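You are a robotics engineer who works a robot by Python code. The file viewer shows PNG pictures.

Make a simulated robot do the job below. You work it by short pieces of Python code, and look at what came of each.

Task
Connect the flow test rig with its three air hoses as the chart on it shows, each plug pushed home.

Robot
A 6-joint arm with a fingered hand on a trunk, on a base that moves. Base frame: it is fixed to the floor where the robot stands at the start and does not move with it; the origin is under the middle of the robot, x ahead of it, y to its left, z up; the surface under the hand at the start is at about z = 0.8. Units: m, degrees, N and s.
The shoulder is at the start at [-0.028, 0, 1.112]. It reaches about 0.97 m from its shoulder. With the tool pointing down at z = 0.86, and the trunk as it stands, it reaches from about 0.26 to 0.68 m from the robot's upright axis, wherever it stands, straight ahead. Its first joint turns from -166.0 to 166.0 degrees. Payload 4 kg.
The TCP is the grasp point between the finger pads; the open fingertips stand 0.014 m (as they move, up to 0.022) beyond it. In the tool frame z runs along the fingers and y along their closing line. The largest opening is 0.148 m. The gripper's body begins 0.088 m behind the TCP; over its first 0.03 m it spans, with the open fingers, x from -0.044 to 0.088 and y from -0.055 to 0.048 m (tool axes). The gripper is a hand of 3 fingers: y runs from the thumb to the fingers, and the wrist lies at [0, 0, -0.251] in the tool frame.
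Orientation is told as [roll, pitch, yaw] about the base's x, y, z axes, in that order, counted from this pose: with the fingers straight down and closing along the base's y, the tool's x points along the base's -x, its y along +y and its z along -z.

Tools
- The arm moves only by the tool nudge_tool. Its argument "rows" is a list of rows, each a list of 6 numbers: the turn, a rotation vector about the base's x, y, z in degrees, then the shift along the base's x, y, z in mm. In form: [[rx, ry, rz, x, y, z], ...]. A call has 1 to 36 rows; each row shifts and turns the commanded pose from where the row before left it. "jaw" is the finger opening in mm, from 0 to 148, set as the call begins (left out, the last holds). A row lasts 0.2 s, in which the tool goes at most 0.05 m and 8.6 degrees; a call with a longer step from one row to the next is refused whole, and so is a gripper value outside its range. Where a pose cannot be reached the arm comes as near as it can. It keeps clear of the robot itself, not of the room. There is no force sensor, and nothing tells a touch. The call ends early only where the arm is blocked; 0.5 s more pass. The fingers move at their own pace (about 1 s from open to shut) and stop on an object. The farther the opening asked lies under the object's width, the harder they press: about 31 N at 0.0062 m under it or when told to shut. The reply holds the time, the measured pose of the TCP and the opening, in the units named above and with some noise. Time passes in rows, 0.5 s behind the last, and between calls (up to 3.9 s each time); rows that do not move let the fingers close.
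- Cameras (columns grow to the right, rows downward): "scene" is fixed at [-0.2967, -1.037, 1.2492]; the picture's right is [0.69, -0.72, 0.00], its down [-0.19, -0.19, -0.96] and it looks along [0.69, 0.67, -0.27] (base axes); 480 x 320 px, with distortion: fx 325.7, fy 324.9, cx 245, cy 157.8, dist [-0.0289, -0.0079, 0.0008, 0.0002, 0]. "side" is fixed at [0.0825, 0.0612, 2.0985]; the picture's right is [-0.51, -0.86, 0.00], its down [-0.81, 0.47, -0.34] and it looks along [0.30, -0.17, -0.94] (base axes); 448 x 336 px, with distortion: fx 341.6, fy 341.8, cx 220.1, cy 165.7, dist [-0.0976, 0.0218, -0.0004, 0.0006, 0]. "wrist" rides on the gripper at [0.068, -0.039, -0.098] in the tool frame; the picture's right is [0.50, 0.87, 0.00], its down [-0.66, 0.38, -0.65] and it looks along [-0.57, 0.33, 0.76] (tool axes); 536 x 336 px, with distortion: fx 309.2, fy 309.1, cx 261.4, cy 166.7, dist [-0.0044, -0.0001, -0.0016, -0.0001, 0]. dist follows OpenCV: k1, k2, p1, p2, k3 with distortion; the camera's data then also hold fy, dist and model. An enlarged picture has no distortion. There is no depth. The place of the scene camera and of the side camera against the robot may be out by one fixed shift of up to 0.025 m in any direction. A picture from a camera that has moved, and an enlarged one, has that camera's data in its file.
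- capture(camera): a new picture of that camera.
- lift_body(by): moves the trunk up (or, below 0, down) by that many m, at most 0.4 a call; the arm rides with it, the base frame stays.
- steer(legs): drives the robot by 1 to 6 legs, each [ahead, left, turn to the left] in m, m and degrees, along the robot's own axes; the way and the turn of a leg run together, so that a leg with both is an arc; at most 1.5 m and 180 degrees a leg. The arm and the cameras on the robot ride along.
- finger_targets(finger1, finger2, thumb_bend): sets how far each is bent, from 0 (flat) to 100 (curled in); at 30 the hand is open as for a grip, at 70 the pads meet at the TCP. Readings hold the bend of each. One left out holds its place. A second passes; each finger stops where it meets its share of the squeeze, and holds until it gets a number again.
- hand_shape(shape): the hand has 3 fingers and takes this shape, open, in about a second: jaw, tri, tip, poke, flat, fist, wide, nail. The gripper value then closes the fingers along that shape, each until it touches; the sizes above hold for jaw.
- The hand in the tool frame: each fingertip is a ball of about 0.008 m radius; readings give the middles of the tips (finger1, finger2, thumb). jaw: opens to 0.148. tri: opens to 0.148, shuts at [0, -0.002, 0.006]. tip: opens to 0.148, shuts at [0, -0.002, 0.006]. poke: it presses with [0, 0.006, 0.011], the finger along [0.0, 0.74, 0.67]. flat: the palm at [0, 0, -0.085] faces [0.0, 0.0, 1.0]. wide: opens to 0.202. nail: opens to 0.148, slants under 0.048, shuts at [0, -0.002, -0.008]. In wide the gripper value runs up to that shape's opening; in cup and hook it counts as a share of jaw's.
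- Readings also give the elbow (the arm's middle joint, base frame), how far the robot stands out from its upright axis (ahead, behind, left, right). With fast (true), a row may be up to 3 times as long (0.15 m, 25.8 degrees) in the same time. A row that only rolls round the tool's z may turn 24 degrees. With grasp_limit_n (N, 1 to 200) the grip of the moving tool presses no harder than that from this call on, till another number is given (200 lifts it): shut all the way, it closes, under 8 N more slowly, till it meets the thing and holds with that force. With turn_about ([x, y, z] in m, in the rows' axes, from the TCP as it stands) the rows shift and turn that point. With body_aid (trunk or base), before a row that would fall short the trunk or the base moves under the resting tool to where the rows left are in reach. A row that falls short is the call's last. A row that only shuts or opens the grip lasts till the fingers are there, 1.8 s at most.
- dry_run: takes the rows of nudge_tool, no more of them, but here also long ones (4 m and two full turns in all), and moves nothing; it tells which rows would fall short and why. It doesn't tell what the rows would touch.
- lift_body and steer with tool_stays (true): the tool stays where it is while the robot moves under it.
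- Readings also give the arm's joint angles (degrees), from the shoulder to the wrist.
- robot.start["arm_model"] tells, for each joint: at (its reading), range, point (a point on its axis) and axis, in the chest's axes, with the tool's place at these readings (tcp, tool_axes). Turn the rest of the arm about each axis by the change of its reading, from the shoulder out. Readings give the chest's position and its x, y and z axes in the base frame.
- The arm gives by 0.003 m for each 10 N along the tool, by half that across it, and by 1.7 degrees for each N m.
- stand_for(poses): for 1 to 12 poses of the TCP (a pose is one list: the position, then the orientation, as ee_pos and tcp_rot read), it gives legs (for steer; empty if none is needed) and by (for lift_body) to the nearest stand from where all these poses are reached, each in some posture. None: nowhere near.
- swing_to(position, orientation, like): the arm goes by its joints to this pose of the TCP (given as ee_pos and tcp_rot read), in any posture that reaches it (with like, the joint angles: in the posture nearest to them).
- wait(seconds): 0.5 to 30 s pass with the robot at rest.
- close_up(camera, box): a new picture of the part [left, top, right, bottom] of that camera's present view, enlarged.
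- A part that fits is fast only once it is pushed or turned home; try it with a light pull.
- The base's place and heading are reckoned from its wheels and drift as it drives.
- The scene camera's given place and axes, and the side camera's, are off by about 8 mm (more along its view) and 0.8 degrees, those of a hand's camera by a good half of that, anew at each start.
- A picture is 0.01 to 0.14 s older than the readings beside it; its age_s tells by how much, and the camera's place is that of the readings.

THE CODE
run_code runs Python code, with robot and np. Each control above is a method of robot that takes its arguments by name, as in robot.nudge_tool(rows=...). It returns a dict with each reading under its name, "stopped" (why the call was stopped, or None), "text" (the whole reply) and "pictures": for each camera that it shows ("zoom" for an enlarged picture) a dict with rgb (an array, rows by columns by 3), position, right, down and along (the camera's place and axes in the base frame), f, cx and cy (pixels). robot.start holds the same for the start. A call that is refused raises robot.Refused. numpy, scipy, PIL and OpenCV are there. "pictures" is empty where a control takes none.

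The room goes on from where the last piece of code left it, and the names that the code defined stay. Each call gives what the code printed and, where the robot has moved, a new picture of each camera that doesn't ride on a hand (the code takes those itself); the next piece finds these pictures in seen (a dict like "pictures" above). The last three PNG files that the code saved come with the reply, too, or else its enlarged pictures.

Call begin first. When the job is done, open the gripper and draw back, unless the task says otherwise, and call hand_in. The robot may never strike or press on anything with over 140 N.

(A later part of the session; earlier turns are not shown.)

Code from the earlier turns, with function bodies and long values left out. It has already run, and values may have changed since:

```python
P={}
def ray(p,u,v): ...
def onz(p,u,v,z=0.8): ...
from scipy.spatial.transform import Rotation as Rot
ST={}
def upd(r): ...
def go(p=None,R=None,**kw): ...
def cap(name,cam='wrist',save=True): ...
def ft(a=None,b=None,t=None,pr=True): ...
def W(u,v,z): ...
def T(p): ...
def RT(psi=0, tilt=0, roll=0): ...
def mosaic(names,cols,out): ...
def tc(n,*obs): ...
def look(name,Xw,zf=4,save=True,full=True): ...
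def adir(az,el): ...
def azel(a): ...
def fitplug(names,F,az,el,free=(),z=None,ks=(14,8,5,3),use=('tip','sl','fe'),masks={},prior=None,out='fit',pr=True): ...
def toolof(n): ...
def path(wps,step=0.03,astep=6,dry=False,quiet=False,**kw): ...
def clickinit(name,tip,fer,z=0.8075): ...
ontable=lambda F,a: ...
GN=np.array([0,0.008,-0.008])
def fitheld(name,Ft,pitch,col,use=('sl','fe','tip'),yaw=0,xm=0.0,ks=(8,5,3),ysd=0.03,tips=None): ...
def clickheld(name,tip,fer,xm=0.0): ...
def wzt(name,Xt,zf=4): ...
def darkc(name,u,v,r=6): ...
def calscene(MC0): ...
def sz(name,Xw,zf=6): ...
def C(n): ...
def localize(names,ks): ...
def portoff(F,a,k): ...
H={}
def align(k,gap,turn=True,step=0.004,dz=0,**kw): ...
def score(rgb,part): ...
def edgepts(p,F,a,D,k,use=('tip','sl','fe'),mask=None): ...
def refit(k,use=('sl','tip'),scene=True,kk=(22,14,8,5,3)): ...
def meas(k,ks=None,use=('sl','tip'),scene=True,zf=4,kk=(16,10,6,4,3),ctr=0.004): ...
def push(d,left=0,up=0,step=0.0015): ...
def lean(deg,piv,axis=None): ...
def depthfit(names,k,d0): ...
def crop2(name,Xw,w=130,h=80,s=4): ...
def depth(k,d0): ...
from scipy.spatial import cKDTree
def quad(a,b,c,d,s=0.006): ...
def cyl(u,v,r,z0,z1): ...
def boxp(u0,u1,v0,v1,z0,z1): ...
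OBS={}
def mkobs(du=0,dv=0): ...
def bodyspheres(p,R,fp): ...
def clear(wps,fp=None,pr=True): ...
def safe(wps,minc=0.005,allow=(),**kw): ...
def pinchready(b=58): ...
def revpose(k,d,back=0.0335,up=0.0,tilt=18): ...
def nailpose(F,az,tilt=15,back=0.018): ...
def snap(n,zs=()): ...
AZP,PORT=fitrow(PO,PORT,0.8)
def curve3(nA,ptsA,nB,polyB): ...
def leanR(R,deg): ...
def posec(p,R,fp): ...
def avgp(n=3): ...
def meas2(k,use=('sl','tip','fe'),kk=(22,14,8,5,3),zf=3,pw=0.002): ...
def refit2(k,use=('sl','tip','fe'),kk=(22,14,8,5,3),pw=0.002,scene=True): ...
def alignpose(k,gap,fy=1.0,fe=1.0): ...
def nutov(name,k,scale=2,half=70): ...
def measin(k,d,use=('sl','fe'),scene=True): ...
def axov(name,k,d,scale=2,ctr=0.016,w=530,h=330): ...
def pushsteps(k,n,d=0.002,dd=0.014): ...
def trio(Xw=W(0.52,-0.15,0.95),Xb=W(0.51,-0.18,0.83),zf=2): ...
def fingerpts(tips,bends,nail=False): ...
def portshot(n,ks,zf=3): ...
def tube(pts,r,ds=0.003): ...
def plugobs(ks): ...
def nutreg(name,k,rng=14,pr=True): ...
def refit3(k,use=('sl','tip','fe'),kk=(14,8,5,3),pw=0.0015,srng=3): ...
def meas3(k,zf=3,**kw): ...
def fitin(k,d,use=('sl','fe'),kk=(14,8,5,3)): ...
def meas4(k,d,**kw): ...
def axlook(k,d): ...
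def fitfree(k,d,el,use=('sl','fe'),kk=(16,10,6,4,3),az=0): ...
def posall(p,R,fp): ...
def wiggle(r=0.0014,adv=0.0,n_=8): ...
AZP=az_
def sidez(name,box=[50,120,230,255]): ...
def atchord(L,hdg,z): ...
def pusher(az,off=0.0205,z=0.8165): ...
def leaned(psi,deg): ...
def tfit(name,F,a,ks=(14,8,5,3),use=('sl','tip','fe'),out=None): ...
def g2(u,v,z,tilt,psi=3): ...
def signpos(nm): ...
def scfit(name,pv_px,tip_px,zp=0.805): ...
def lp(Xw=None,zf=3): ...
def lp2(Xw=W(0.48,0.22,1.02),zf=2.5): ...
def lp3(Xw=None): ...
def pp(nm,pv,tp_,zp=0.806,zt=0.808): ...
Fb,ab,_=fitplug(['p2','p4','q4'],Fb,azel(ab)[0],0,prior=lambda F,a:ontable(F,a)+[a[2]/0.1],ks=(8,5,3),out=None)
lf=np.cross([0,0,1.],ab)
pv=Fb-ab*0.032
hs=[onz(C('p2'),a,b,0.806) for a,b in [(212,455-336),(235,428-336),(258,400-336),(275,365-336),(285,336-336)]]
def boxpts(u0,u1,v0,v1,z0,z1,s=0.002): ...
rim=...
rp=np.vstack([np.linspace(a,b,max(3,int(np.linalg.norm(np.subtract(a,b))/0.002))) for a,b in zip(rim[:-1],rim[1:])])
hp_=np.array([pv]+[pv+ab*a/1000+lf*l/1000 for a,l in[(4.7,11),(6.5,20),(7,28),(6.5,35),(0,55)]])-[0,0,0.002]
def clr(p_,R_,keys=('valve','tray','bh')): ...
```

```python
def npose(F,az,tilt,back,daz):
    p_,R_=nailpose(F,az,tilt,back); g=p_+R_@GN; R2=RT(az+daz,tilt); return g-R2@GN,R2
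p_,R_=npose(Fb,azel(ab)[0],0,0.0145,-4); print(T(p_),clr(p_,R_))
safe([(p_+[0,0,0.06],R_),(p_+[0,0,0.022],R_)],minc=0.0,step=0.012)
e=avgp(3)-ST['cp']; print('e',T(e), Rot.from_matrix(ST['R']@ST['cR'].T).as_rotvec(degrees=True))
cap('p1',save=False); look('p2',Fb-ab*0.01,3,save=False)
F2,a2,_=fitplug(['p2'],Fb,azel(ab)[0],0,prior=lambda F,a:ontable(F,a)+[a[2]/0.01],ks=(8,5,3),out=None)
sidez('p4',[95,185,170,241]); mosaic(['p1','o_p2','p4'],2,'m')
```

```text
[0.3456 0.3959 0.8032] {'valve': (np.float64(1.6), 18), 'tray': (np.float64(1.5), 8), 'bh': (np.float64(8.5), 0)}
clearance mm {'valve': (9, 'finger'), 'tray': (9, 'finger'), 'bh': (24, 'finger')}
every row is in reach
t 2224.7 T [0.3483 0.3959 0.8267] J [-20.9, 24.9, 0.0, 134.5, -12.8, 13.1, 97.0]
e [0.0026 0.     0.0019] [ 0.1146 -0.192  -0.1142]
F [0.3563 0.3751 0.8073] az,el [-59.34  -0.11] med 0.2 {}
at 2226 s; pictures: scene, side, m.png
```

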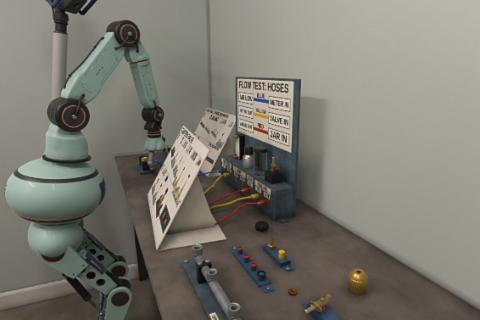

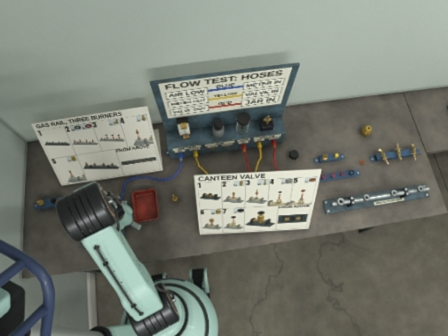

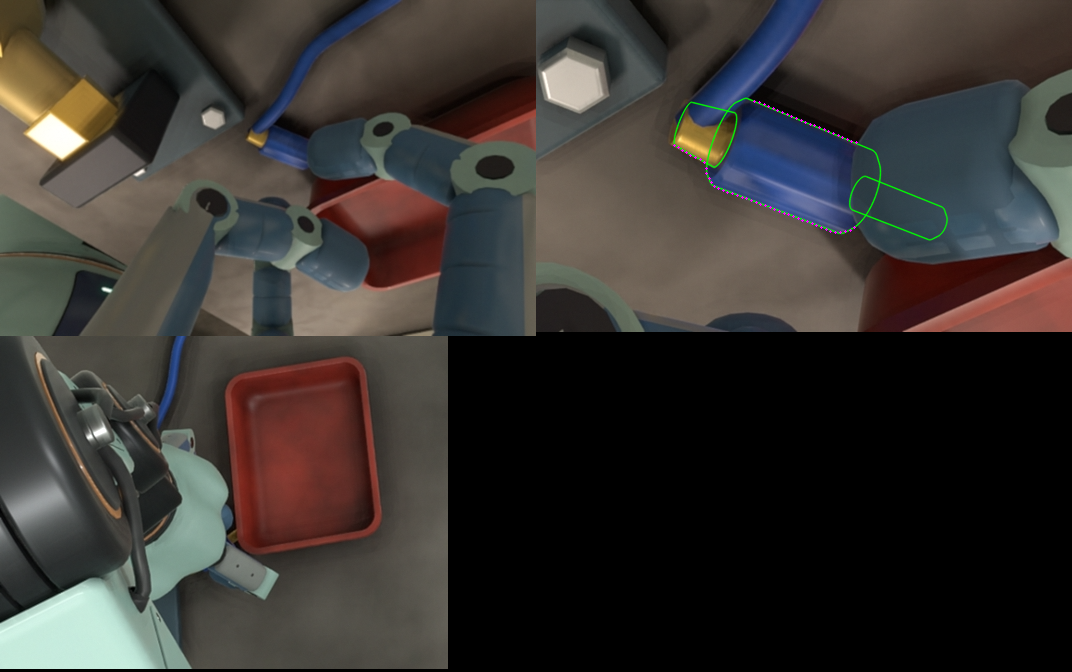

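```python
Fb=(F2*2+Fb)/3; ab=a2
p_,R_=npose(Fb,azel(ab)[0],0,0.0148,-4); print(T(p_),clr(p_,R_))
go(p_-e+[0,0,0.010],R_,step=0.004); e=avgp(2)-ST['cp']; print(T(e)); cap('p1',save=False)
go(p_-e+[0,0,0.0007],R_,step=0.002); p=avgp(2); print('meas-target',T(p-p_)*1000,ST['r']['fingertips'])
cap('p2',save=False); look('p3',Fb-ab*0.012,3,save=False); sidez('p4',[95,185,170,241]); mosaic(['p1','p2','p3','p4'],2,'m')
```

```text
[0.3452 0.3953 0.8032] {'valve': (np.float64(2.0), 18), 'tray': (np.float64(1.5), 8), 'bh': (np.float64(8.6), 0)}
t 2227.4 T [0.3437 0.3938 0.8125] J [-20.7, 27.2, 0.0, 135.0, -15.9, 10.4, 99.6]
[ 0.0011 -0.0015  0.0013]
t 2229.7 T [0.3449 0.3955 0.802 ] J [-20.7, 29.0, 0.0, 134.5, -18.0, 9.1, 101.7]
meas-target [-0.3675  0.1674 -1.    ] [[0.0205, 0.011, -0.0094], [-0.0194, 0.0112, -0.0077], [-0.0003, 0.0274, -0.0394]]
at 2231 s; pictures: scene, side, m.png
```

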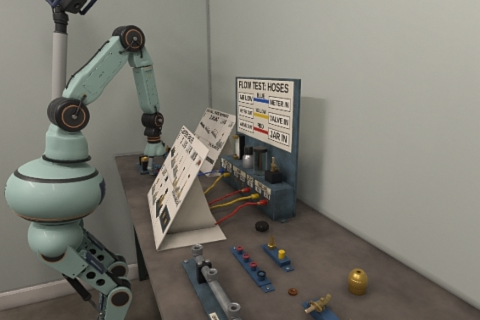

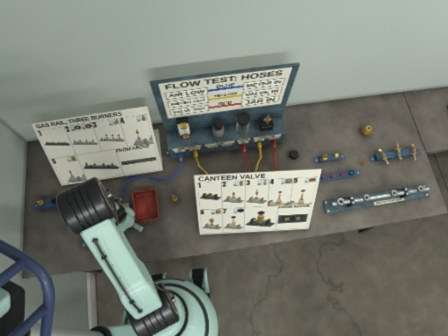

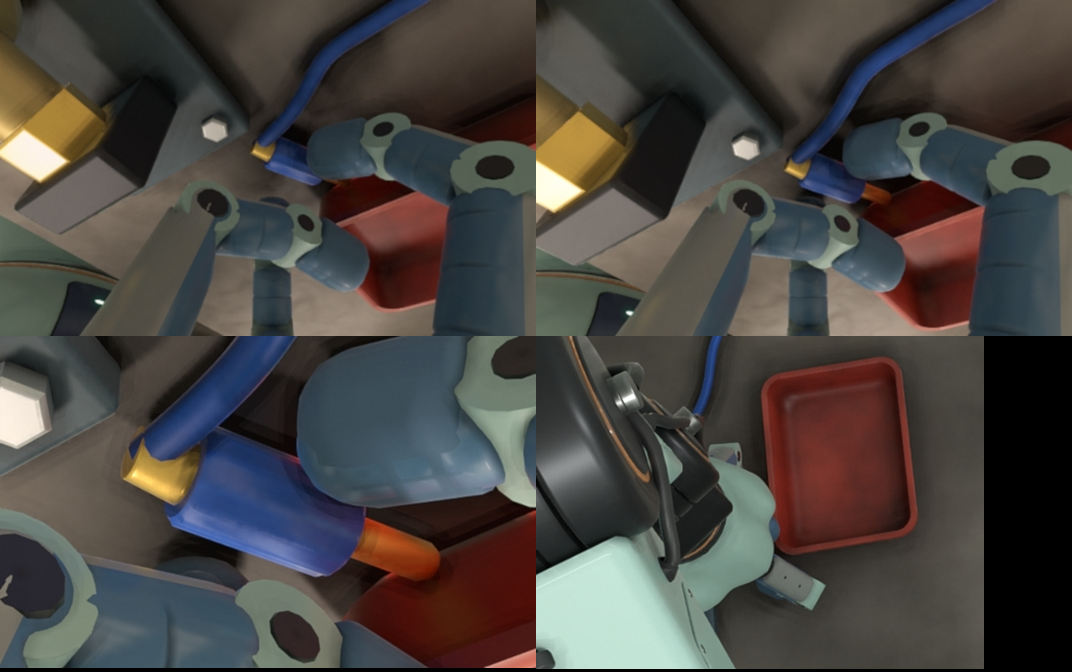

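```python
go(ST['cp']+[0,0,0.0013],None,step=0.002); p=avgp(3); print('meas-target',T(p-p_)*1000)
```

```text
t 2231.3 T [0.3444 0.3944 0.8033] J [-20.6, 28.7, 0.0, 134.5, -17.5, 9.4, 101.1]
meas-target [-0.8096 -0.874   0.1   ]
at 2233 s; pictures: scene, side
```

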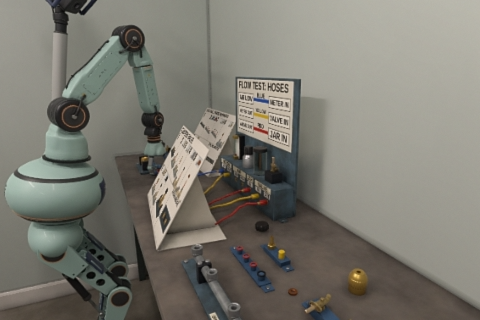

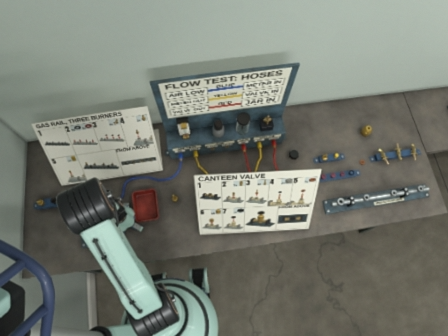

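```python
dz=(p-p_)[2]
if abs(dz-0.0004)>0.0007:
    go(ST['cp']+[0,0,0.0004-dz],None,step=0.002); p=avgp(3); print('meas-target',T(p-p_)*1000)
ft(84,84); upd(robot.wait(seconds=0.5)); print(ST['r']['fingertips'],ST['r']['bend'],T(ST['p']))
cap('p2',save=False); look('p3',Fb-ab*0.012,3,save=False); mosaic(['p2','p3'],2,'m')
```

```text
(84, 84, None) 0.0331 [70.0, 70.0, 100.0] [[0.0119, 0.0047, -0.0003], [-0.0125, 0.0052, -0.0006], [0.0004, 0.0282, -0.0404]] None
[[0.0119, 0.0047, -0.0003], [-0.0125, 0.0052, -0.0006], [0.0004, 0.0282, -0.0404]] [70.0, 70.0, 100.0] [0.3461 0.3944 0.8093]
at 2234 s; pictures: scene, side, m.png
```

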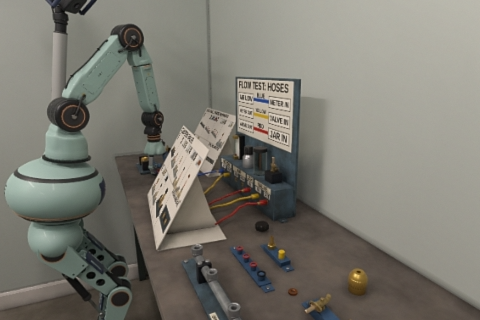

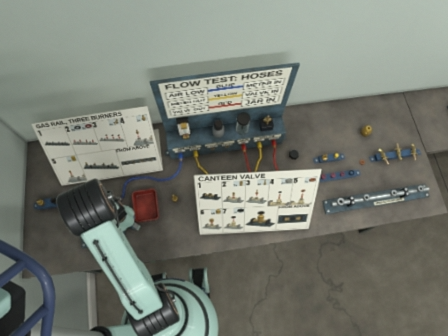

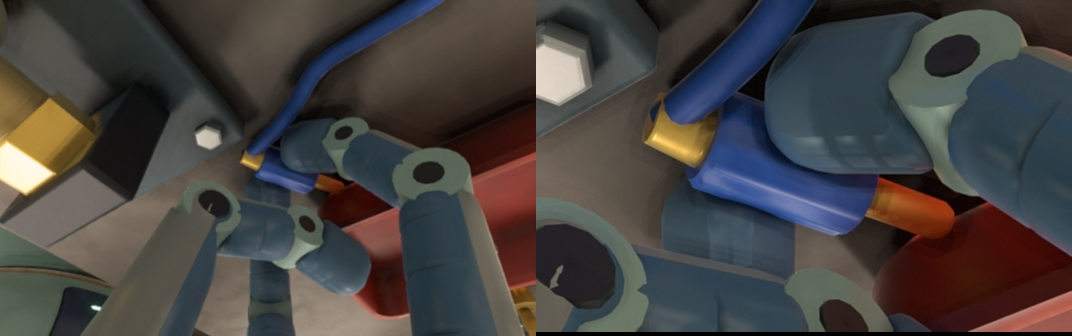

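```python
c0=ST['cp'].copy(); dT=lambda a,b,c: W(a,b,c)-W(0,0,0)
path([(c0+dT(0,0,0.007),None),(c0+dT(0.002,0.001,0.012),None),(c0+dT(0.007,0.006,0.017),None)],step=0.002); upd(robot.wait(seconds=0.5)); print(ST['r']['fingertips'],ST['r']['bend'])
cap('p2',save=False); wzt('p3',[0,0.008,0.003],3)
path([(c0+dT(0.018,0.012,0.032),None)],step=0.003); upd(robot.wait(seconds=0.5)); print(ST['r']['fingertips'],ST['r']['bend'])
cap('p4',save=False); wzt('p5',[0,0.008,0.003],3); mosaic(['p2','p3','p4','p5'],2,'m')
```

```text
t 2237.1 T [0.3534 0.4007 0.8229] J [-21.2, 26.1, 0.0, 133.2, -12.8, 13.2, 96.9]
[[0.0138, 0.0059, 0.0018], [-0.0121, 0.0039, 0.0008], [0.0004, 0.0282, -0.0404]] [69.0, 70.0, 100.0]
t 2239.4 T [0.3629 0.407  0.838 ] J [-21.7, 24.4, 0.0, 131.3, -10.3, 16.7, 94.8]
[[0.0138, 0.0059, 0.0018], [-0.0121, 0.0039, 0.0008], [0.0004, 0.0282, -0.0404]] [69.0, 70.0, 100.0]
at 2240 s; pictures: scene, side, m.png
```

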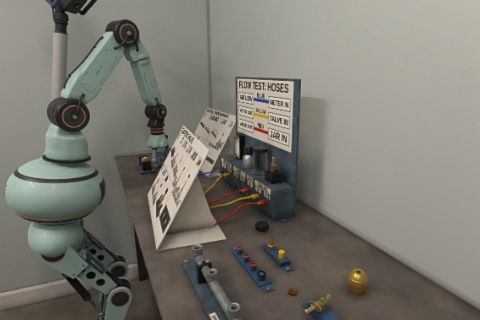

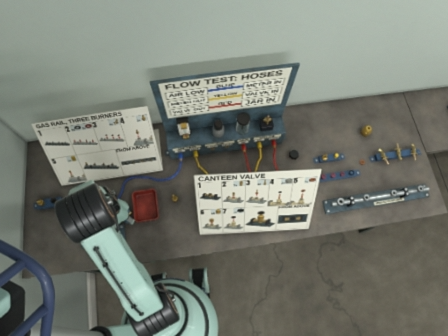

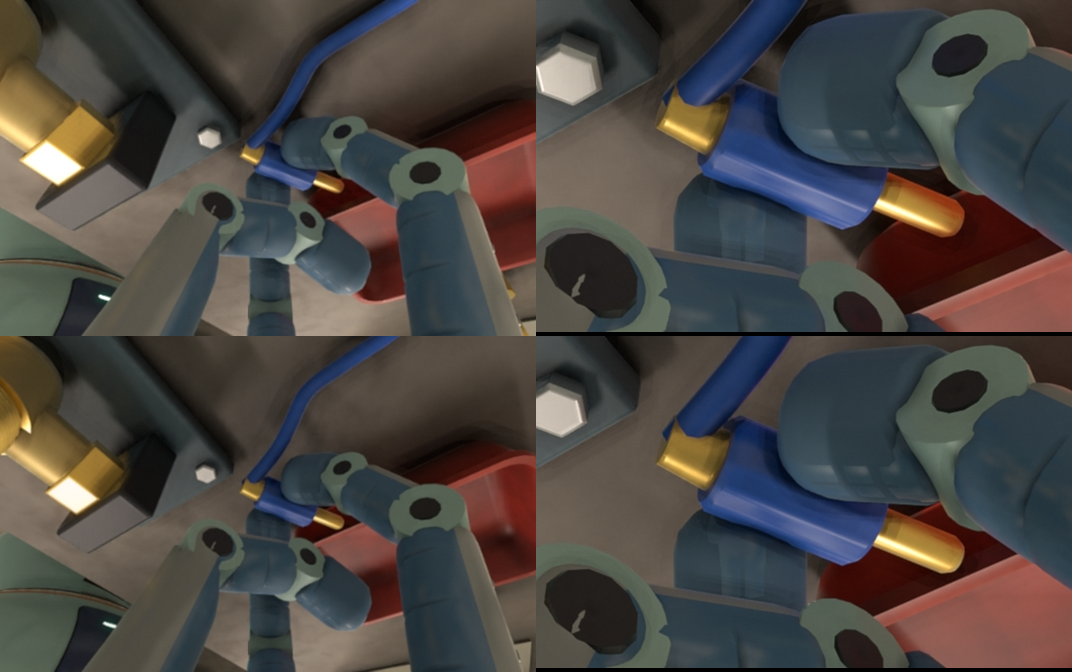

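```python
sz('p6',ST['p'],6); sidez('p7',[95,185,170,241])
f_,b_=fitheld('p5',np.array([0.0008,0.0225,0.002]),0,'b',xm=0.0008,ks=(12,8,5,3))
mosaic(['o_p5','p6','p7'],2,'m'); print(H)
```

```text
held F [ 3.2 20.3  0.3] pitch -9.2 yaw 8.6 | tips 15.6 behind front, plug 1.5 beyond tips az,el [-54.7   8.9] tip [0.3843 0.3768 0.8403]
{'F': array([ 0.0005, -0.0223,  0.0142]), 'a': array([ 0.005 , -0.9565,  0.2917]), 'Fw': array([ 0.604 , -0.0716,  0.8493]), 'aw': array([ 0.9293, -0.3691,  0.0093]), 'off': (np.float64(0.0025287775813238158), np.float64(-0.0004552697877448711), np.float64(0.001008957920947906))}
at 2240 s; pictures: m.png
```

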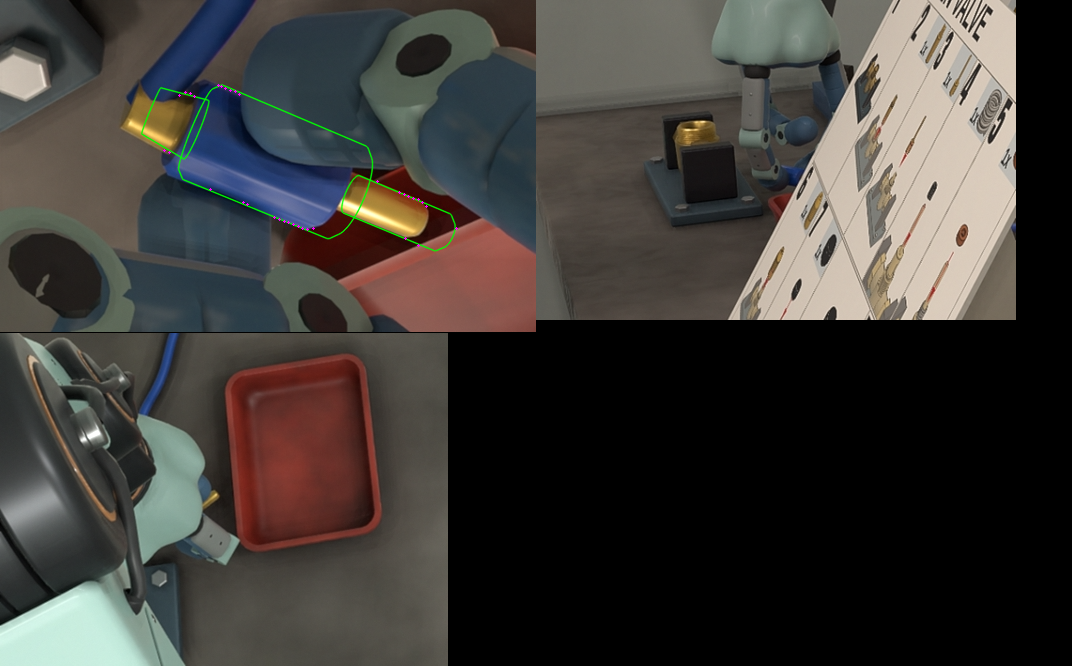

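```python
def onx(name,uv,x=0.0):
    tp,tR=toolof(name); o,d=ray(C(name),*uv); o=tR.T@(o-tp); d=tR.T@d; return o+d*(x-o[0])/d[0]
t_=onx('p5',(419,218),0.001); v_=onx('p5',(133,111),0.001); print(t_,v_,np.linalg.norm(t_-v_))
b0=(t_-v_)/np.linalg.norm(t_-v_)
f_,b_=fitheld('p5',(t_+v_)/2+b0*0.008,np.degrees(np.arctan2(b0[2],b0[1])),'b',xm=0.0008,ks=(8,5,3))
mosaic(['o_p5'],1,'m')
```

```text
[0.001  0.0362 0.0054] [ 0.001  -0.0149 -0.0003] 0.05137989289930996
held F [ 1.7 18.   2.5] pitch -0.5 yaw 3.5 | tips 13.1 behind front, plug 1.3 beyond tips az,el [-59.9   0.3] tip [0.3808 0.3773 0.8358]
at 2240 s; pictures: m.png
```

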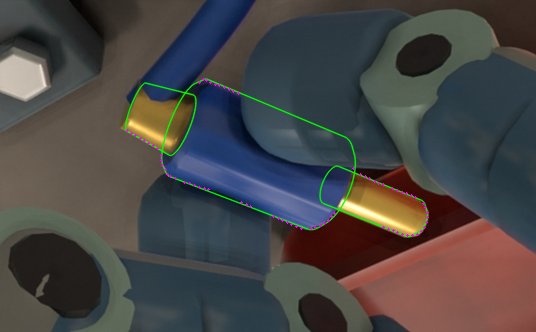

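```python
OBS.pop('bh',None)
G=np.array([0.0008,0.005,0.0025])
def gp(u,v,z,psi,tilt): R=RT(psi,tilt); return W(u,v,z)-R@G,R
safe([gp(0.385,0.43,0.85,-75,3),gp(0.41,0.472,0.845,-100,14),gp(0.41,0.475,0.82,-100,22)],step=0.008,astep=3)
e=avgp(3)-ST['cp']; print(T(e),ST['r']['fingertips'])
cap('p4',save=False); wzt('p5',[0,0.008,0.003],3)
f_,b_=fitheld('p5',f_,np.degrees(np.arctan2(b_[2],b_[1])),'b',xm=0.0008,ks=(8,5,3),yaw=3.5)
sidez('p7',[60,120,220,240]); mosaic(['p4','o_p5','p7'],2,'m')
```

```text
clearance mm {'valve': (22, 'finger'), 'tray': (23, 'finger')}
every row is in reach
t 2244.2 T [0.4118 0.477  0.8213] J [-36.3, 41.0, 0.0, 103.2, -27.2, 49.2, 158.5]
[ 0.0013 -0.0037  0.0013] [[0.0138, 0.0059, 0.0018], [-0.0114, 0.0051, 0.001], [0.0004, 0.0282, -0.0404]]
held F [ 1.8 17.7  2.5] pitch -0.5 yaw 3.9 | tips 12.2 behind front, plug 1.2 beyond tips az,el [-96.   22.7] tip [0.4084 0.445  0.8319]
at 2246 s; pictures: scene, side, m.png
```

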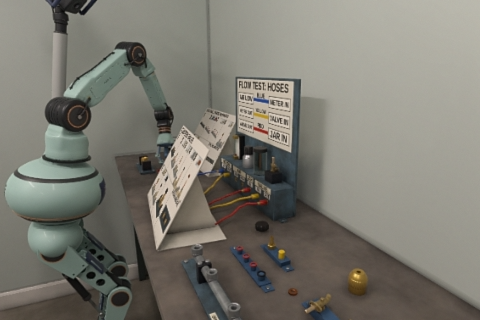

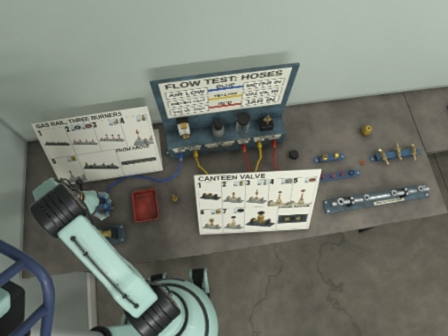

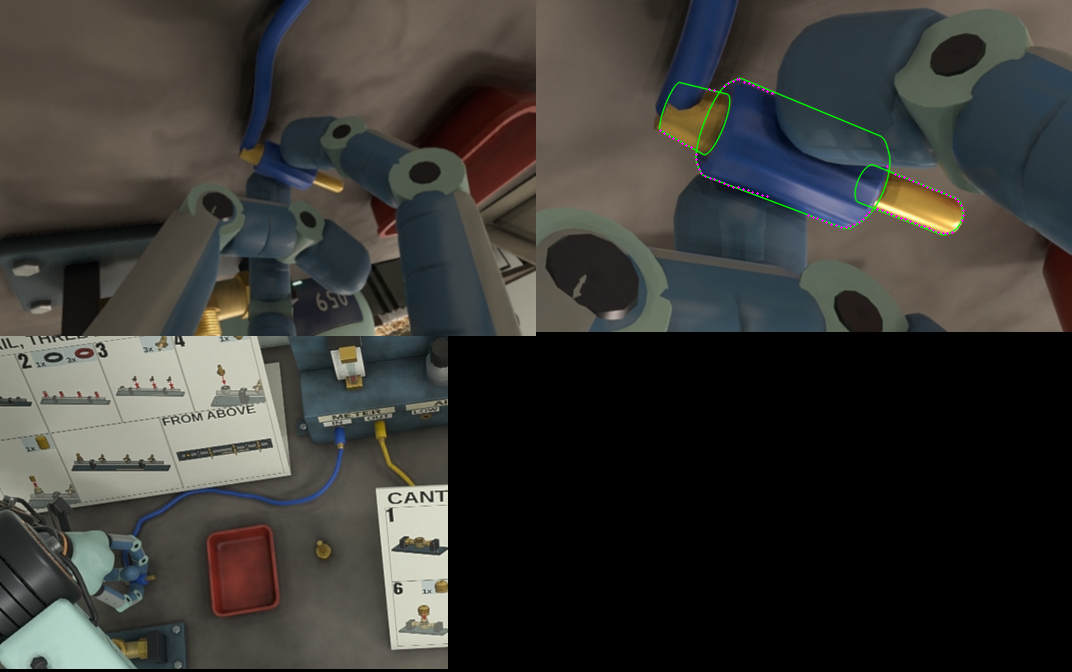

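```python
def hstep(dz,nm):
    global f_,b_
    go(ST['cp']+[0,0,dz],None,step=0.0015,quiet=True); p=avgp(2); g=p+ST['R']@G
    print('G z %.4f lag'%g[2],(T(p-ST['cp']-e)*1000).round(1),ST['r']['fingertips'][:2])
    wzt(nm,[0,0.008,0.003],3); tips=np.array(ST['r']['fingertips'])
    f_,b_=fitheld(nm,f_,np.degrees(np.arctan2(b_[2],b_[1])),'b',xm=tips[:2,0].mean(),ks=(14,10,6,4,3),yaw=3.5)
hstep(-0.0095,'s0'); hstep(-0.002,'s1'); hstep(-0.002,'s2'); hstep(-0.0015,'s3')
mosaic(['o_s0','o_s1','o_s2','o_s3'],2,'m')
```

```text
G z 0.8121 lag [-1.   0.6  0.3] [[0.0138, 0.0059, 0.0018], [-0.0114, 0.0051, 0.001]]
held F [ 2.1 17.4  2.6] pitch 2.3 yaw 3.5 | tips 12.0 behind front, plug 0.7 beyond tips az,el [-96.5  19.8] tip [0.4083 0.4443 0.8225]
G z 0.8113 lag [0.6 0.3 1.5] [[0.0138, 0.0059, 0.0018], [-0.0114, 0.0051, 0.001]]
held F [ 2.1 17.7  2.6] pitch 4.0 yaw 3.4 | tips 12.3 behind front, plug 0.3 beyond tips az,el [-96.6  18.1] tip [0.4079 0.4443 0.8219]
G z 0.8111 lag [-0.3  1.5  3.3] [[0.0138, 0.0059, 0.0018], [-0.0114, 0.0051, 0.001]]
held F [ 2.  18.3  2.6] pitch 5.2 yaw 3.1 | tips 12.9 behind front, plug 0.1 beyond tips az,el [-97.   17.1] tip [0.4083 0.4456 0.8212]
G z 0.8103 lag [-0.1  1.3  4. ] [[0.0115, 0.0048, 0.0021], [-0.0127, 0.0063, 0.0012]]
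held F [ 0.8 19.8  4.8] pitch 6.2 yaw 5.0 | tips 14.6 behind front, plug 1.6 beyond tips az,el [-94.9  16.1] tip [0.4049 0.4405 0.8177]
at 2253 s; pictures: scene, side, m.png
```

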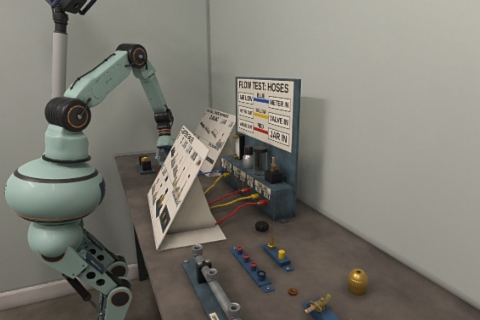

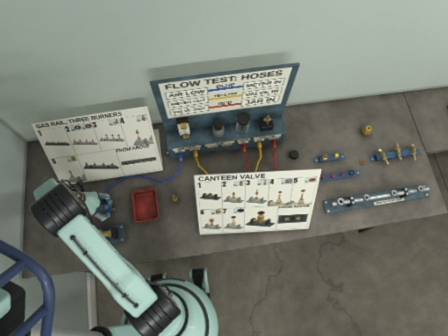

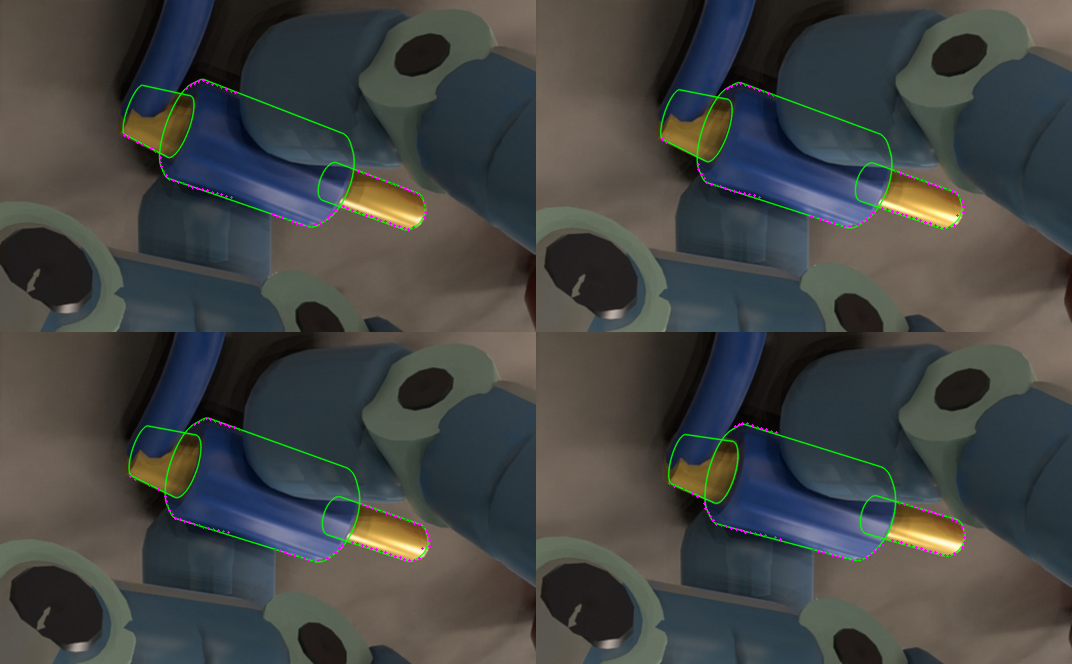

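```python
g=ST['cp']+ST['cR']@G; R=RT(-100,18); go(g-R@G,R,step=0.002,astep=1.5)
zt=0.8112-(R@np.array([0,0.0112,-0.008]))[2]+0.0004
print('cmd+e z',(ST['cp']+e)[2],'want',zt)
go(np.r_[ST['cp'][:2],zt-e[2]],None,step=0.0015); p=avgp(1); print(T(p),ST['r']['fingertips'])
wzt('s0',[0,0.008,0.003],3)
ft(68,68); upd(robot.wait(seconds=0.5)); print(T(ST['p']),ST['r']['fingertips'])
cap('s1',save=False); wzt('s2',[0,0.008,0.000],3); mosaic(['s0','s1','s2'],2,'m')
```

```text
t 2254.0 T [0.4107 0.4771 0.8091] J [-35.0, 40.5, 0.0, 105.6, -26.3, 43.5, 157.2]
cmd+e z 0.8070876296495259 want 0.8005305575326394
t 2255.4 T [0.4134 0.478  0.8092] J [-35.1, 40.9, 0.0, 105.2, -26.4, 43.6, 157.3]
[0.4134 0.4779 0.8092] [[0.0119, 0.0067, 0.0014], [-0.0123, 0.007, 0.0], [-0.0001, 0.0277, -0.0403]]
(68, 68, None) 0.0344 [68.0, 69.0, 100.0] [[0.0129, 0.0063, 0.0021], [-0.0117, 0.0061, 0.002], [-0.0001, 0.0277, -0.0403]] None
[0.4116 0.4779 0.8094] [[0.0129, 0.0063, 0.0021], [-0.0117, 0.0061, 0.002], [-0.0001, 0.0277, -0.0403]]
at 2258 s; pictures: scene, side, m.png
```

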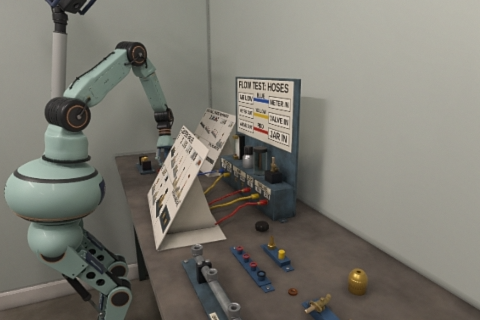

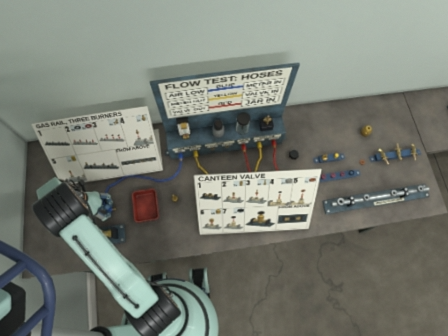

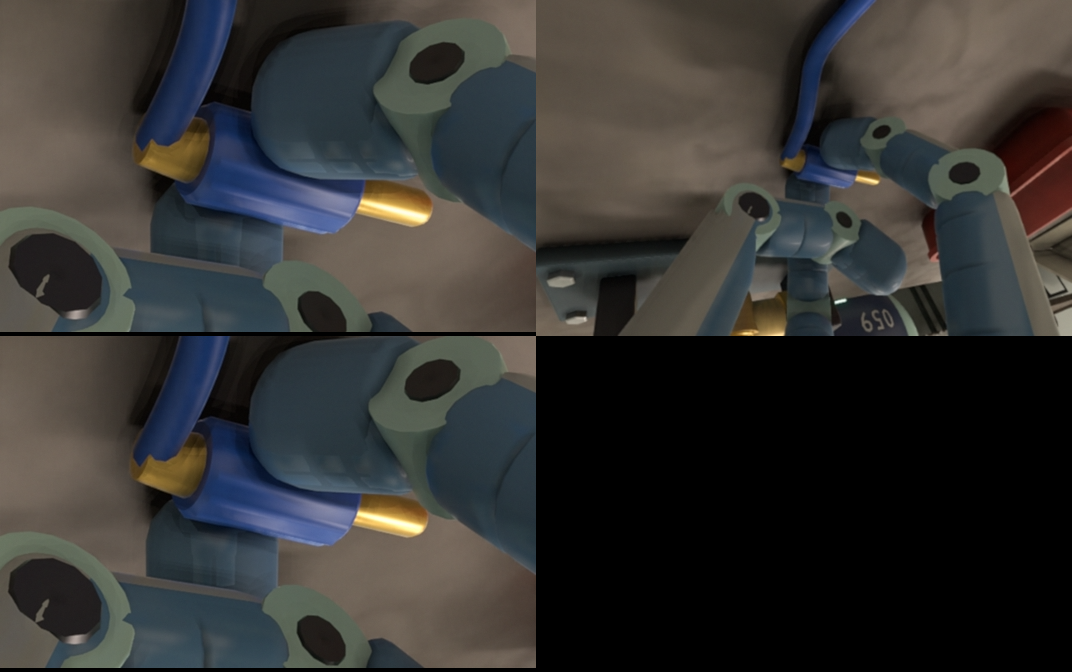

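```python
tips=np.array(ST['r']['fingertips'])
Ft,pt=clickheld('s2',(421,521-336),(141,470-336),0.0006)
f_,b_=fitheld('s2',Ft,pt,'b',xm=0.0006,ks=(8,5,3),yaw=2); mosaic(['o_s2'],1,'m')
```

```text
len 0.05486255208461617
held F [ 1.  22.   5.7] pitch 19.6 yaw 1.5 | tips 16.1 behind front, plug -1.8 beyond tips az,el [-98.6  -1.2] tip [0.4058 0.439  0.8113]
at 2258 s; pictures: m.png
```

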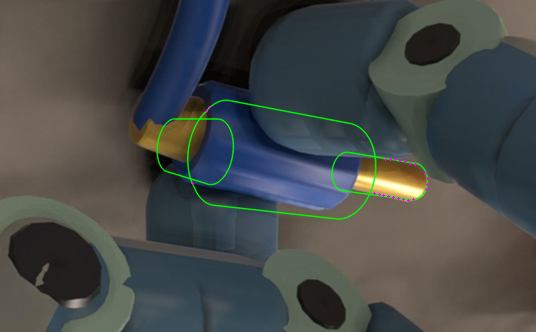

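```python
ims=[]
for j,(Ft,pt) in enumerate([((0.0006,0.0198,0.0055),8),((0.0006,0.0198,0.0068),12),((0.0006,0.0198,0.008),16),((0.0006,0.021,0.0075),13)]):
    P['t%d'%j]=P['s2']; fitheld('t%d'%j,np.array(Ft),pt,'b',xm=0.0006,ks=(10,7,5,3),yaw=3); ims.append('o_t%d'%j)
mosaic(ims,2,'m')
```

```text
held F [ 1.9 19.5  5.2] pitch 10.6 yaw 4.6 | tips 13.7 behind front, plug 0.6 beyond tips az,el [-95.5   7.9] tip [0.408  0.4413 0.8136]
held F [ 1.9 19.5  5.2] pitch 10.7 yaw 4.7 | tips 13.7 behind front, plug 0.6 beyond tips az,el [-95.4   7.8] tip [0.408  0.4413 0.8136]
held F [ 1.4 19.5  5.8] pitch 13.0 yaw 2.8 | tips 13.9 behind front, plug 0.6 beyond tips az,el [-97.3   5.4] tip [0.407  0.4412 0.8123]
held F [ 1.9 19.6  5.2] pitch 10.9 yaw 4.5 | tips 13.8 behind front, plug 0.6 beyond tips az,el [-95.6   7.5] tip [0.408  0.4413 0.8135]
at 2258 s; pictures: m.png
```

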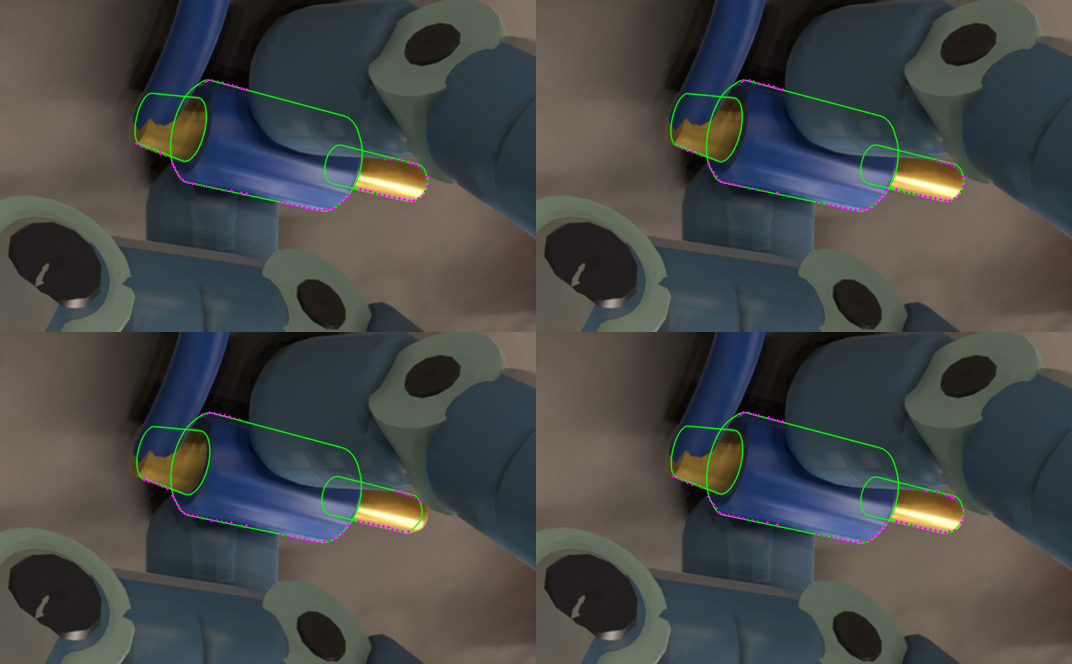

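```python
n=adir(AZP,0); G=np.array([0.0006,0.006,0.0026])
def clr2(p_,R_,keys=('rig','shelf','sign','chart','plugs')):
    r=ST['r']; fp=fingerpts(r['fingertips'],r['bend'],True); Cw,rr,lab=bodyspheres(p_,R_,fp); o={}
    for k in keys:
        d=OBS[k].query(Cw)[0]-rr; j=np.argmin(d)
        if d[j]<0.02: o[k]=(round(float(d[j])*1000,1),int(j),lab[j])
    return o
for back in (0.0137,0.020):
  for tilt in (15,20,24,28):
    for d in (0.005,0.010):
        R=RT(AZP-4,tilt); p_=PORT[3]-n*(0.016-d+back)-R@G; print(back,tilt,d,clr2(p_,R))
```

```text
0.0137 15 0.005 {'rig': (1.4, 3, 'finger')}
0.0137 15 0.01 {'rig': (-3.6, 3, 'finger'), 'shelf': (16.7, 10, 'finger')}
0.0137 20 0.005 {'rig': (2.7, 1, 'finger'), 'sign': (11.2, 25, 'wrist')}
0.0137 20 0.01 {'rig': (-2.3, 1, 'finger'), 'sign': (16.0, 25, 'wrist')}
0.0137 24 0.005 {'rig': (3.4, 1, 'finger'), 'sign': (-6.3, 25, 'wrist')}
0.0137 24 0.01 {'rig': (-1.6, 1, 'finger'), 'sign': (-1.6, 25, 'wrist')}
0.0137 28 0.005 {'rig': (4.2, 1, 'finger'), 'sign': (-23.5, 25, 'wrist')}
0.0137 28 0.01 {'rig': (-0.8, 1, 'finger'), 'sign': (-18.6, 25, 'wrist')}
0.02 15 0.005 {'rig': (7.7, 3, 'finger')}
0.02 15 0.01 {'rig': (2.7, 3, 'finger')}
0.02 20 0.005 {'rig': (9.0, 1, 'finger'), 'sign': (5.3, 25, 'wrist')}
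0.02 20 0.01 {'rig': (4.0, 1, 'finger'), 'sign': (10.0, 25, 'wrist')}
0.02 24 0.005 {'rig': (9.7, 1, 'finger'), 'sign': (-12.3, 25, 'wrist')}
0.02 24 0.01 {'rig': (4.7, 1, 'finger'), 'sign': (-7.6, 25, 'wrist')}
0.02 28 0.005 {'rig': (10.5, 1, 'finger'), 'sign': (-29.6, 25, 'wrist')}
0.02 28 0.01 {'rig': (5.5, 1, 'finger'), 'sign': (-24.7, 25, 'wrist')}
at 2258 s; pictures: none, as the robot has not moved
```

```python
go(ST['cp']+[0,0,0.001],None,step=0.002)
ft(66.5,66.5); upd(robot.wait(seconds=0.5)); print(T(ST['p']),ST['r']['fingertips'],ST['r']['bend'])
cap('s1',save=False); wzt('s2',[0,0.008,-0.003],3); mosaic(['s1','s2'],2,'m')
```

```text
t 2258.0 T [0.4115 0.4778 0.8097] J [-35.1, 40.7, 0.0, 105.3, -26.1, 43.8, 157.1]
(66.5, 66.5, None) 0.0346 [65.0, 66.0, 100.0] [[0.0169, 0.0086, 0.0024], [-0.0151, 0.0096, 0.003], [0.0001, 0.0281, -0.0395]] None
[0.4129 0.4799 0.8064] [[0.0171, 0.0088, -0.0006], [-0.0152, 0.0105, -0.0011], [-0.0003, 0.0286, -0.0378]] [67.0, 67.0, 100.0]
at 2261 s; pictures: scene, side, m.png
```

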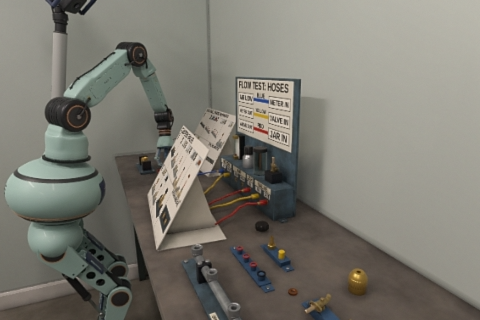

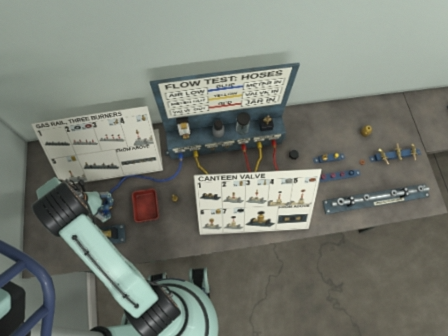

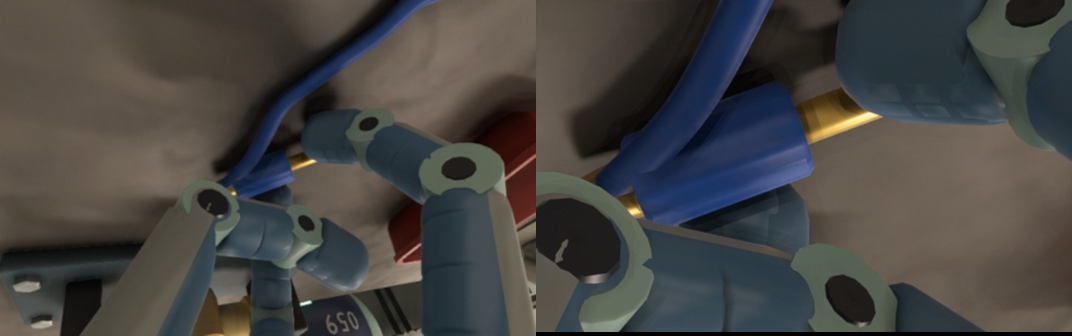

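```python
F0,az0=clickinit('s1',(318,156),(228,190)); print(T(F0),az0)
go(ST['cp']+[0,0,0.002],None,step=0.002); p=avgp(2); print(T(p),T(p-ST['cp']-e),ST['r']['fingertips'])
cap('s1',save=False); wzt('s2',[0,0.004,-0.003],2.2); mosaic(['s1','s2'],2,'m')
```

```text
[0.411  0.4686 0.8075] -54.89304451713433
t 2261.1 T [0.4113 0.4771 0.8089] J [-35.1, 40.8, 0.0, 105.2, -26.2, 43.7, 157.1]
[0.4114 0.4772 0.8091] [-0.0001  0.0003  0.0056] [[0.0203, 0.0091, 0.0019], [-0.0165, 0.0074, 0.0009], [-0.0003, 0.0286, -0.0378]]
at 2262 s; pictures: scene, side, m.png
```

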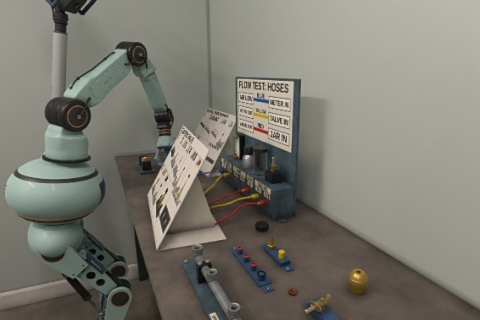

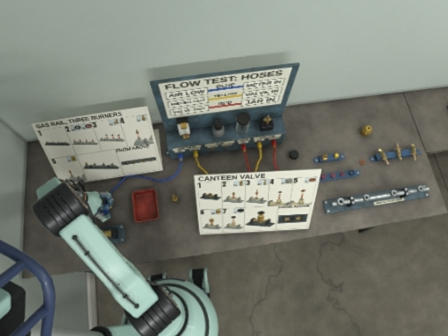

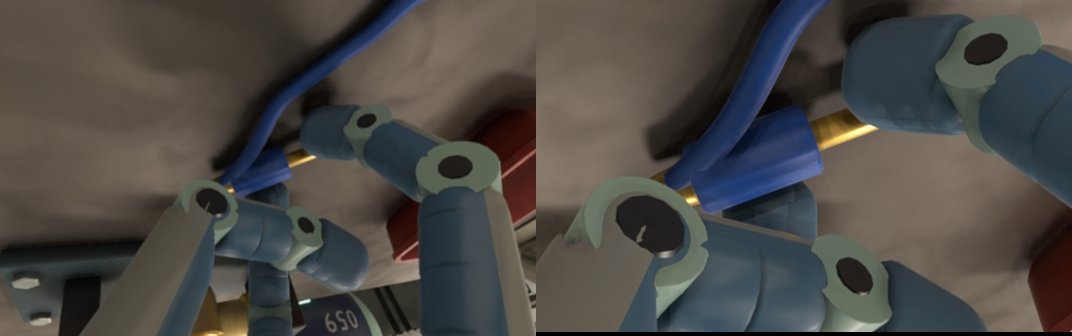

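```python
ims=[]
for j in range(3):
    go(ST['cp']+[0,0,0.003],None,step=0.0015,quiet=True); p=avgp(2); print(T(p),(T(p-ST['cp']-e)*1000).round(1),ST['r']['fingertips'][:2],ST['r']['bend'])
    wzt('s%d'%j,[0,0.004,-0.001],2.2); ims.append('s%d'%j)
    if (p-ST['cp']-e)[2]<0.0008: break
mosaic(ims,2,'m')
```

```text
[0.4126 0.4803 0.8081] [1.1 3.4 1.6] [[0.011, 0.0137, 0.0033], [-0.0066, 0.0141, 0.0027]] [67.0, 69.0, 99.0]
[0.4128 0.477  0.8099] [1.3 0.1 0.4] [[0.0109, 0.0012, -0.0004], [-0.0143, 0.0093, 0.0027]] [71.0, 67.0, 100.0]
at 2269 s; pictures: scene, side, m.png
```

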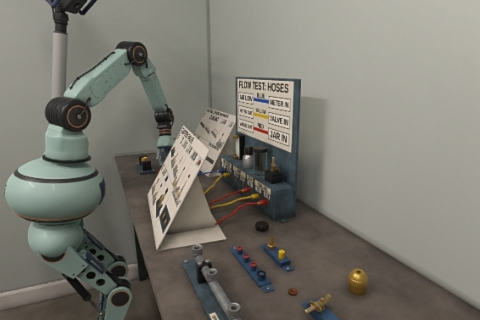

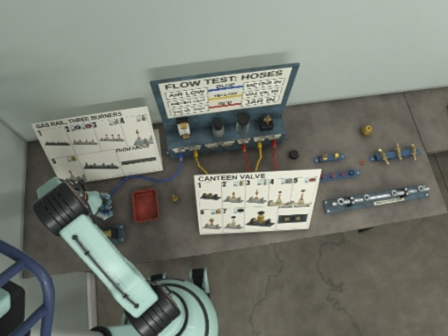

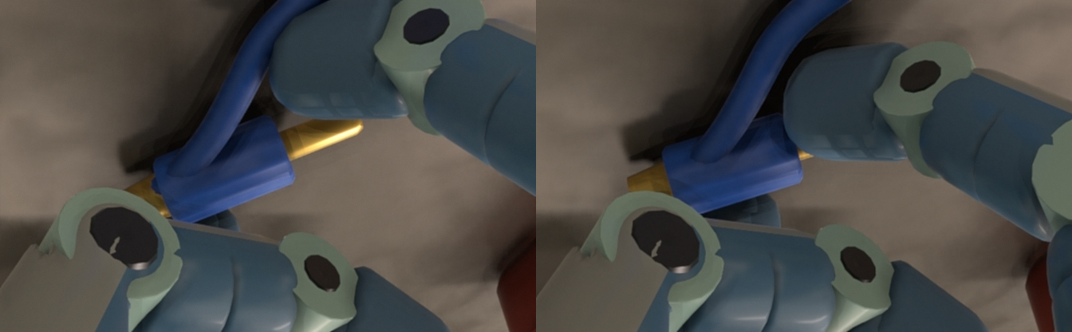

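```python
ims=[]
for j in range(4):
    upd(robot.wait(seconds=0.5)); cap('s%d'%j,save=False); ims.append('s%d'%j); print(ST['r']['time'],T(ST['p']),ST['r']['fingertips'][:2],ST['r']['bend'])
mosaic(ims,2,'m')
```

```text
2274.3 [0.4132 0.4759 0.8091] [[0.0124, 0.0006, -0.0001], [-0.0058, 0.0156, 0.0049]] [71.0, 68.0, 100.0]
2275.6 [0.4115 0.4773 0.8094] [[0.0123, -0.001, -0.0001], [-0.0061, 0.0127, 0.0037]] [71.0, 69.0, 100.0]
2277.0 [0.4117 0.4774 0.8095] [[0.0129, 0.001, -0.0003], [-0.0107, 0.0063, 0.002]] [71.0, 70.0, 100.0]
2278.4 [0.4118 0.4775 0.8094] [[0.0129, 0.001, -0.0003], [-0.0158, 0.0029, 0.0011]] [71.0, 68.0, 100.0]
at 2279 s; pictures: scene, side, m.png
```

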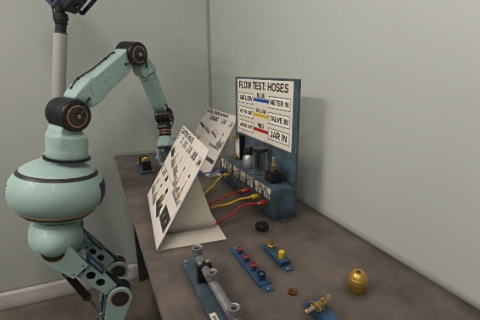

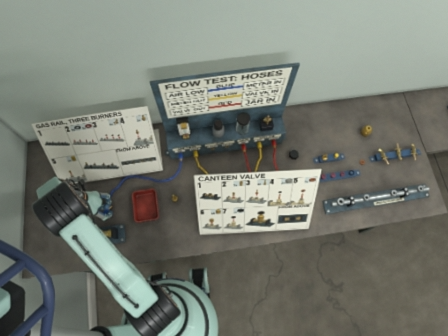

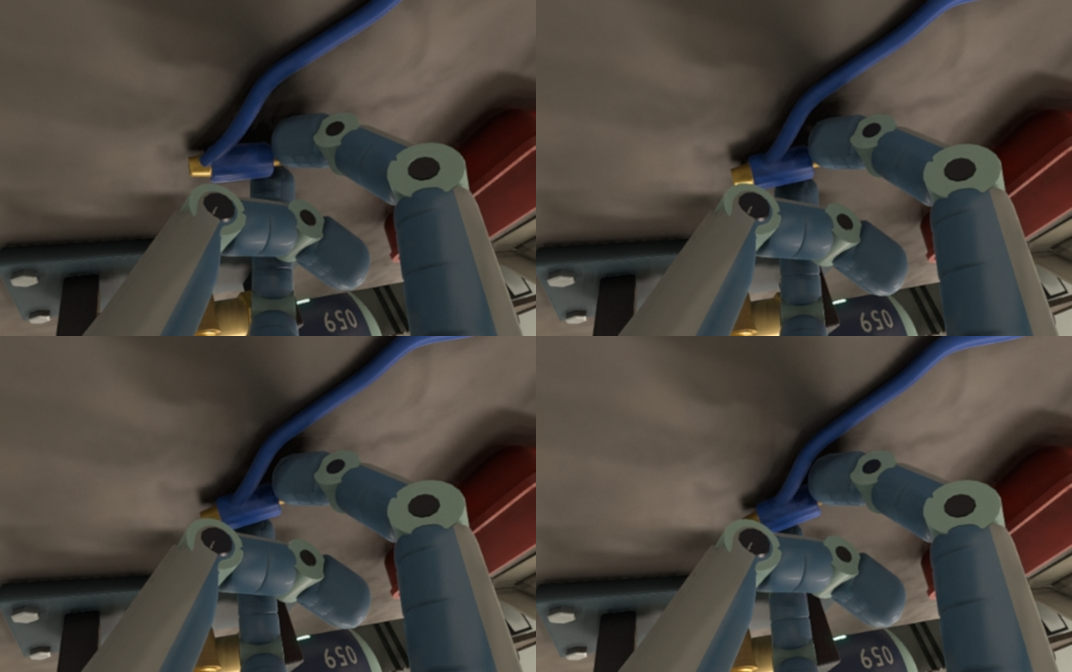

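```python
go(ST['cp']+[0,0,0.0045],None,step=0.003,quiet=True)
ims=[]
for j in range(2):
    upd(robot.wait(seconds=0.5)); cap('s%d'%j,save=False); ims.append('s%d'%j); print(ST['r']['time'],T(ST['p']),ST['r']['fingertips'][:2],ST['r']['bend'])
wzt('s2',[0,0.0,0.002],2.5); sidez('p7',[60,120,220,240]); mosaic(ims+['s2','p7'],2,'m')
```

```text
2280.6 [0.4115 0.4764 0.8147] [[0.0133, 0.0012, 0.0001], [-0.012, 0.0085, 0.0056]] [70.0, 66.0, 100.0]
2281.1 [0.4116 0.4765 0.8146] [[0.0133, 0.0012, 0.0001], [-0.0141, 0.0049, 0.0028]] [70.0, 68.0, 100.0]
at 2281 s; pictures: scene, side, m.png
```

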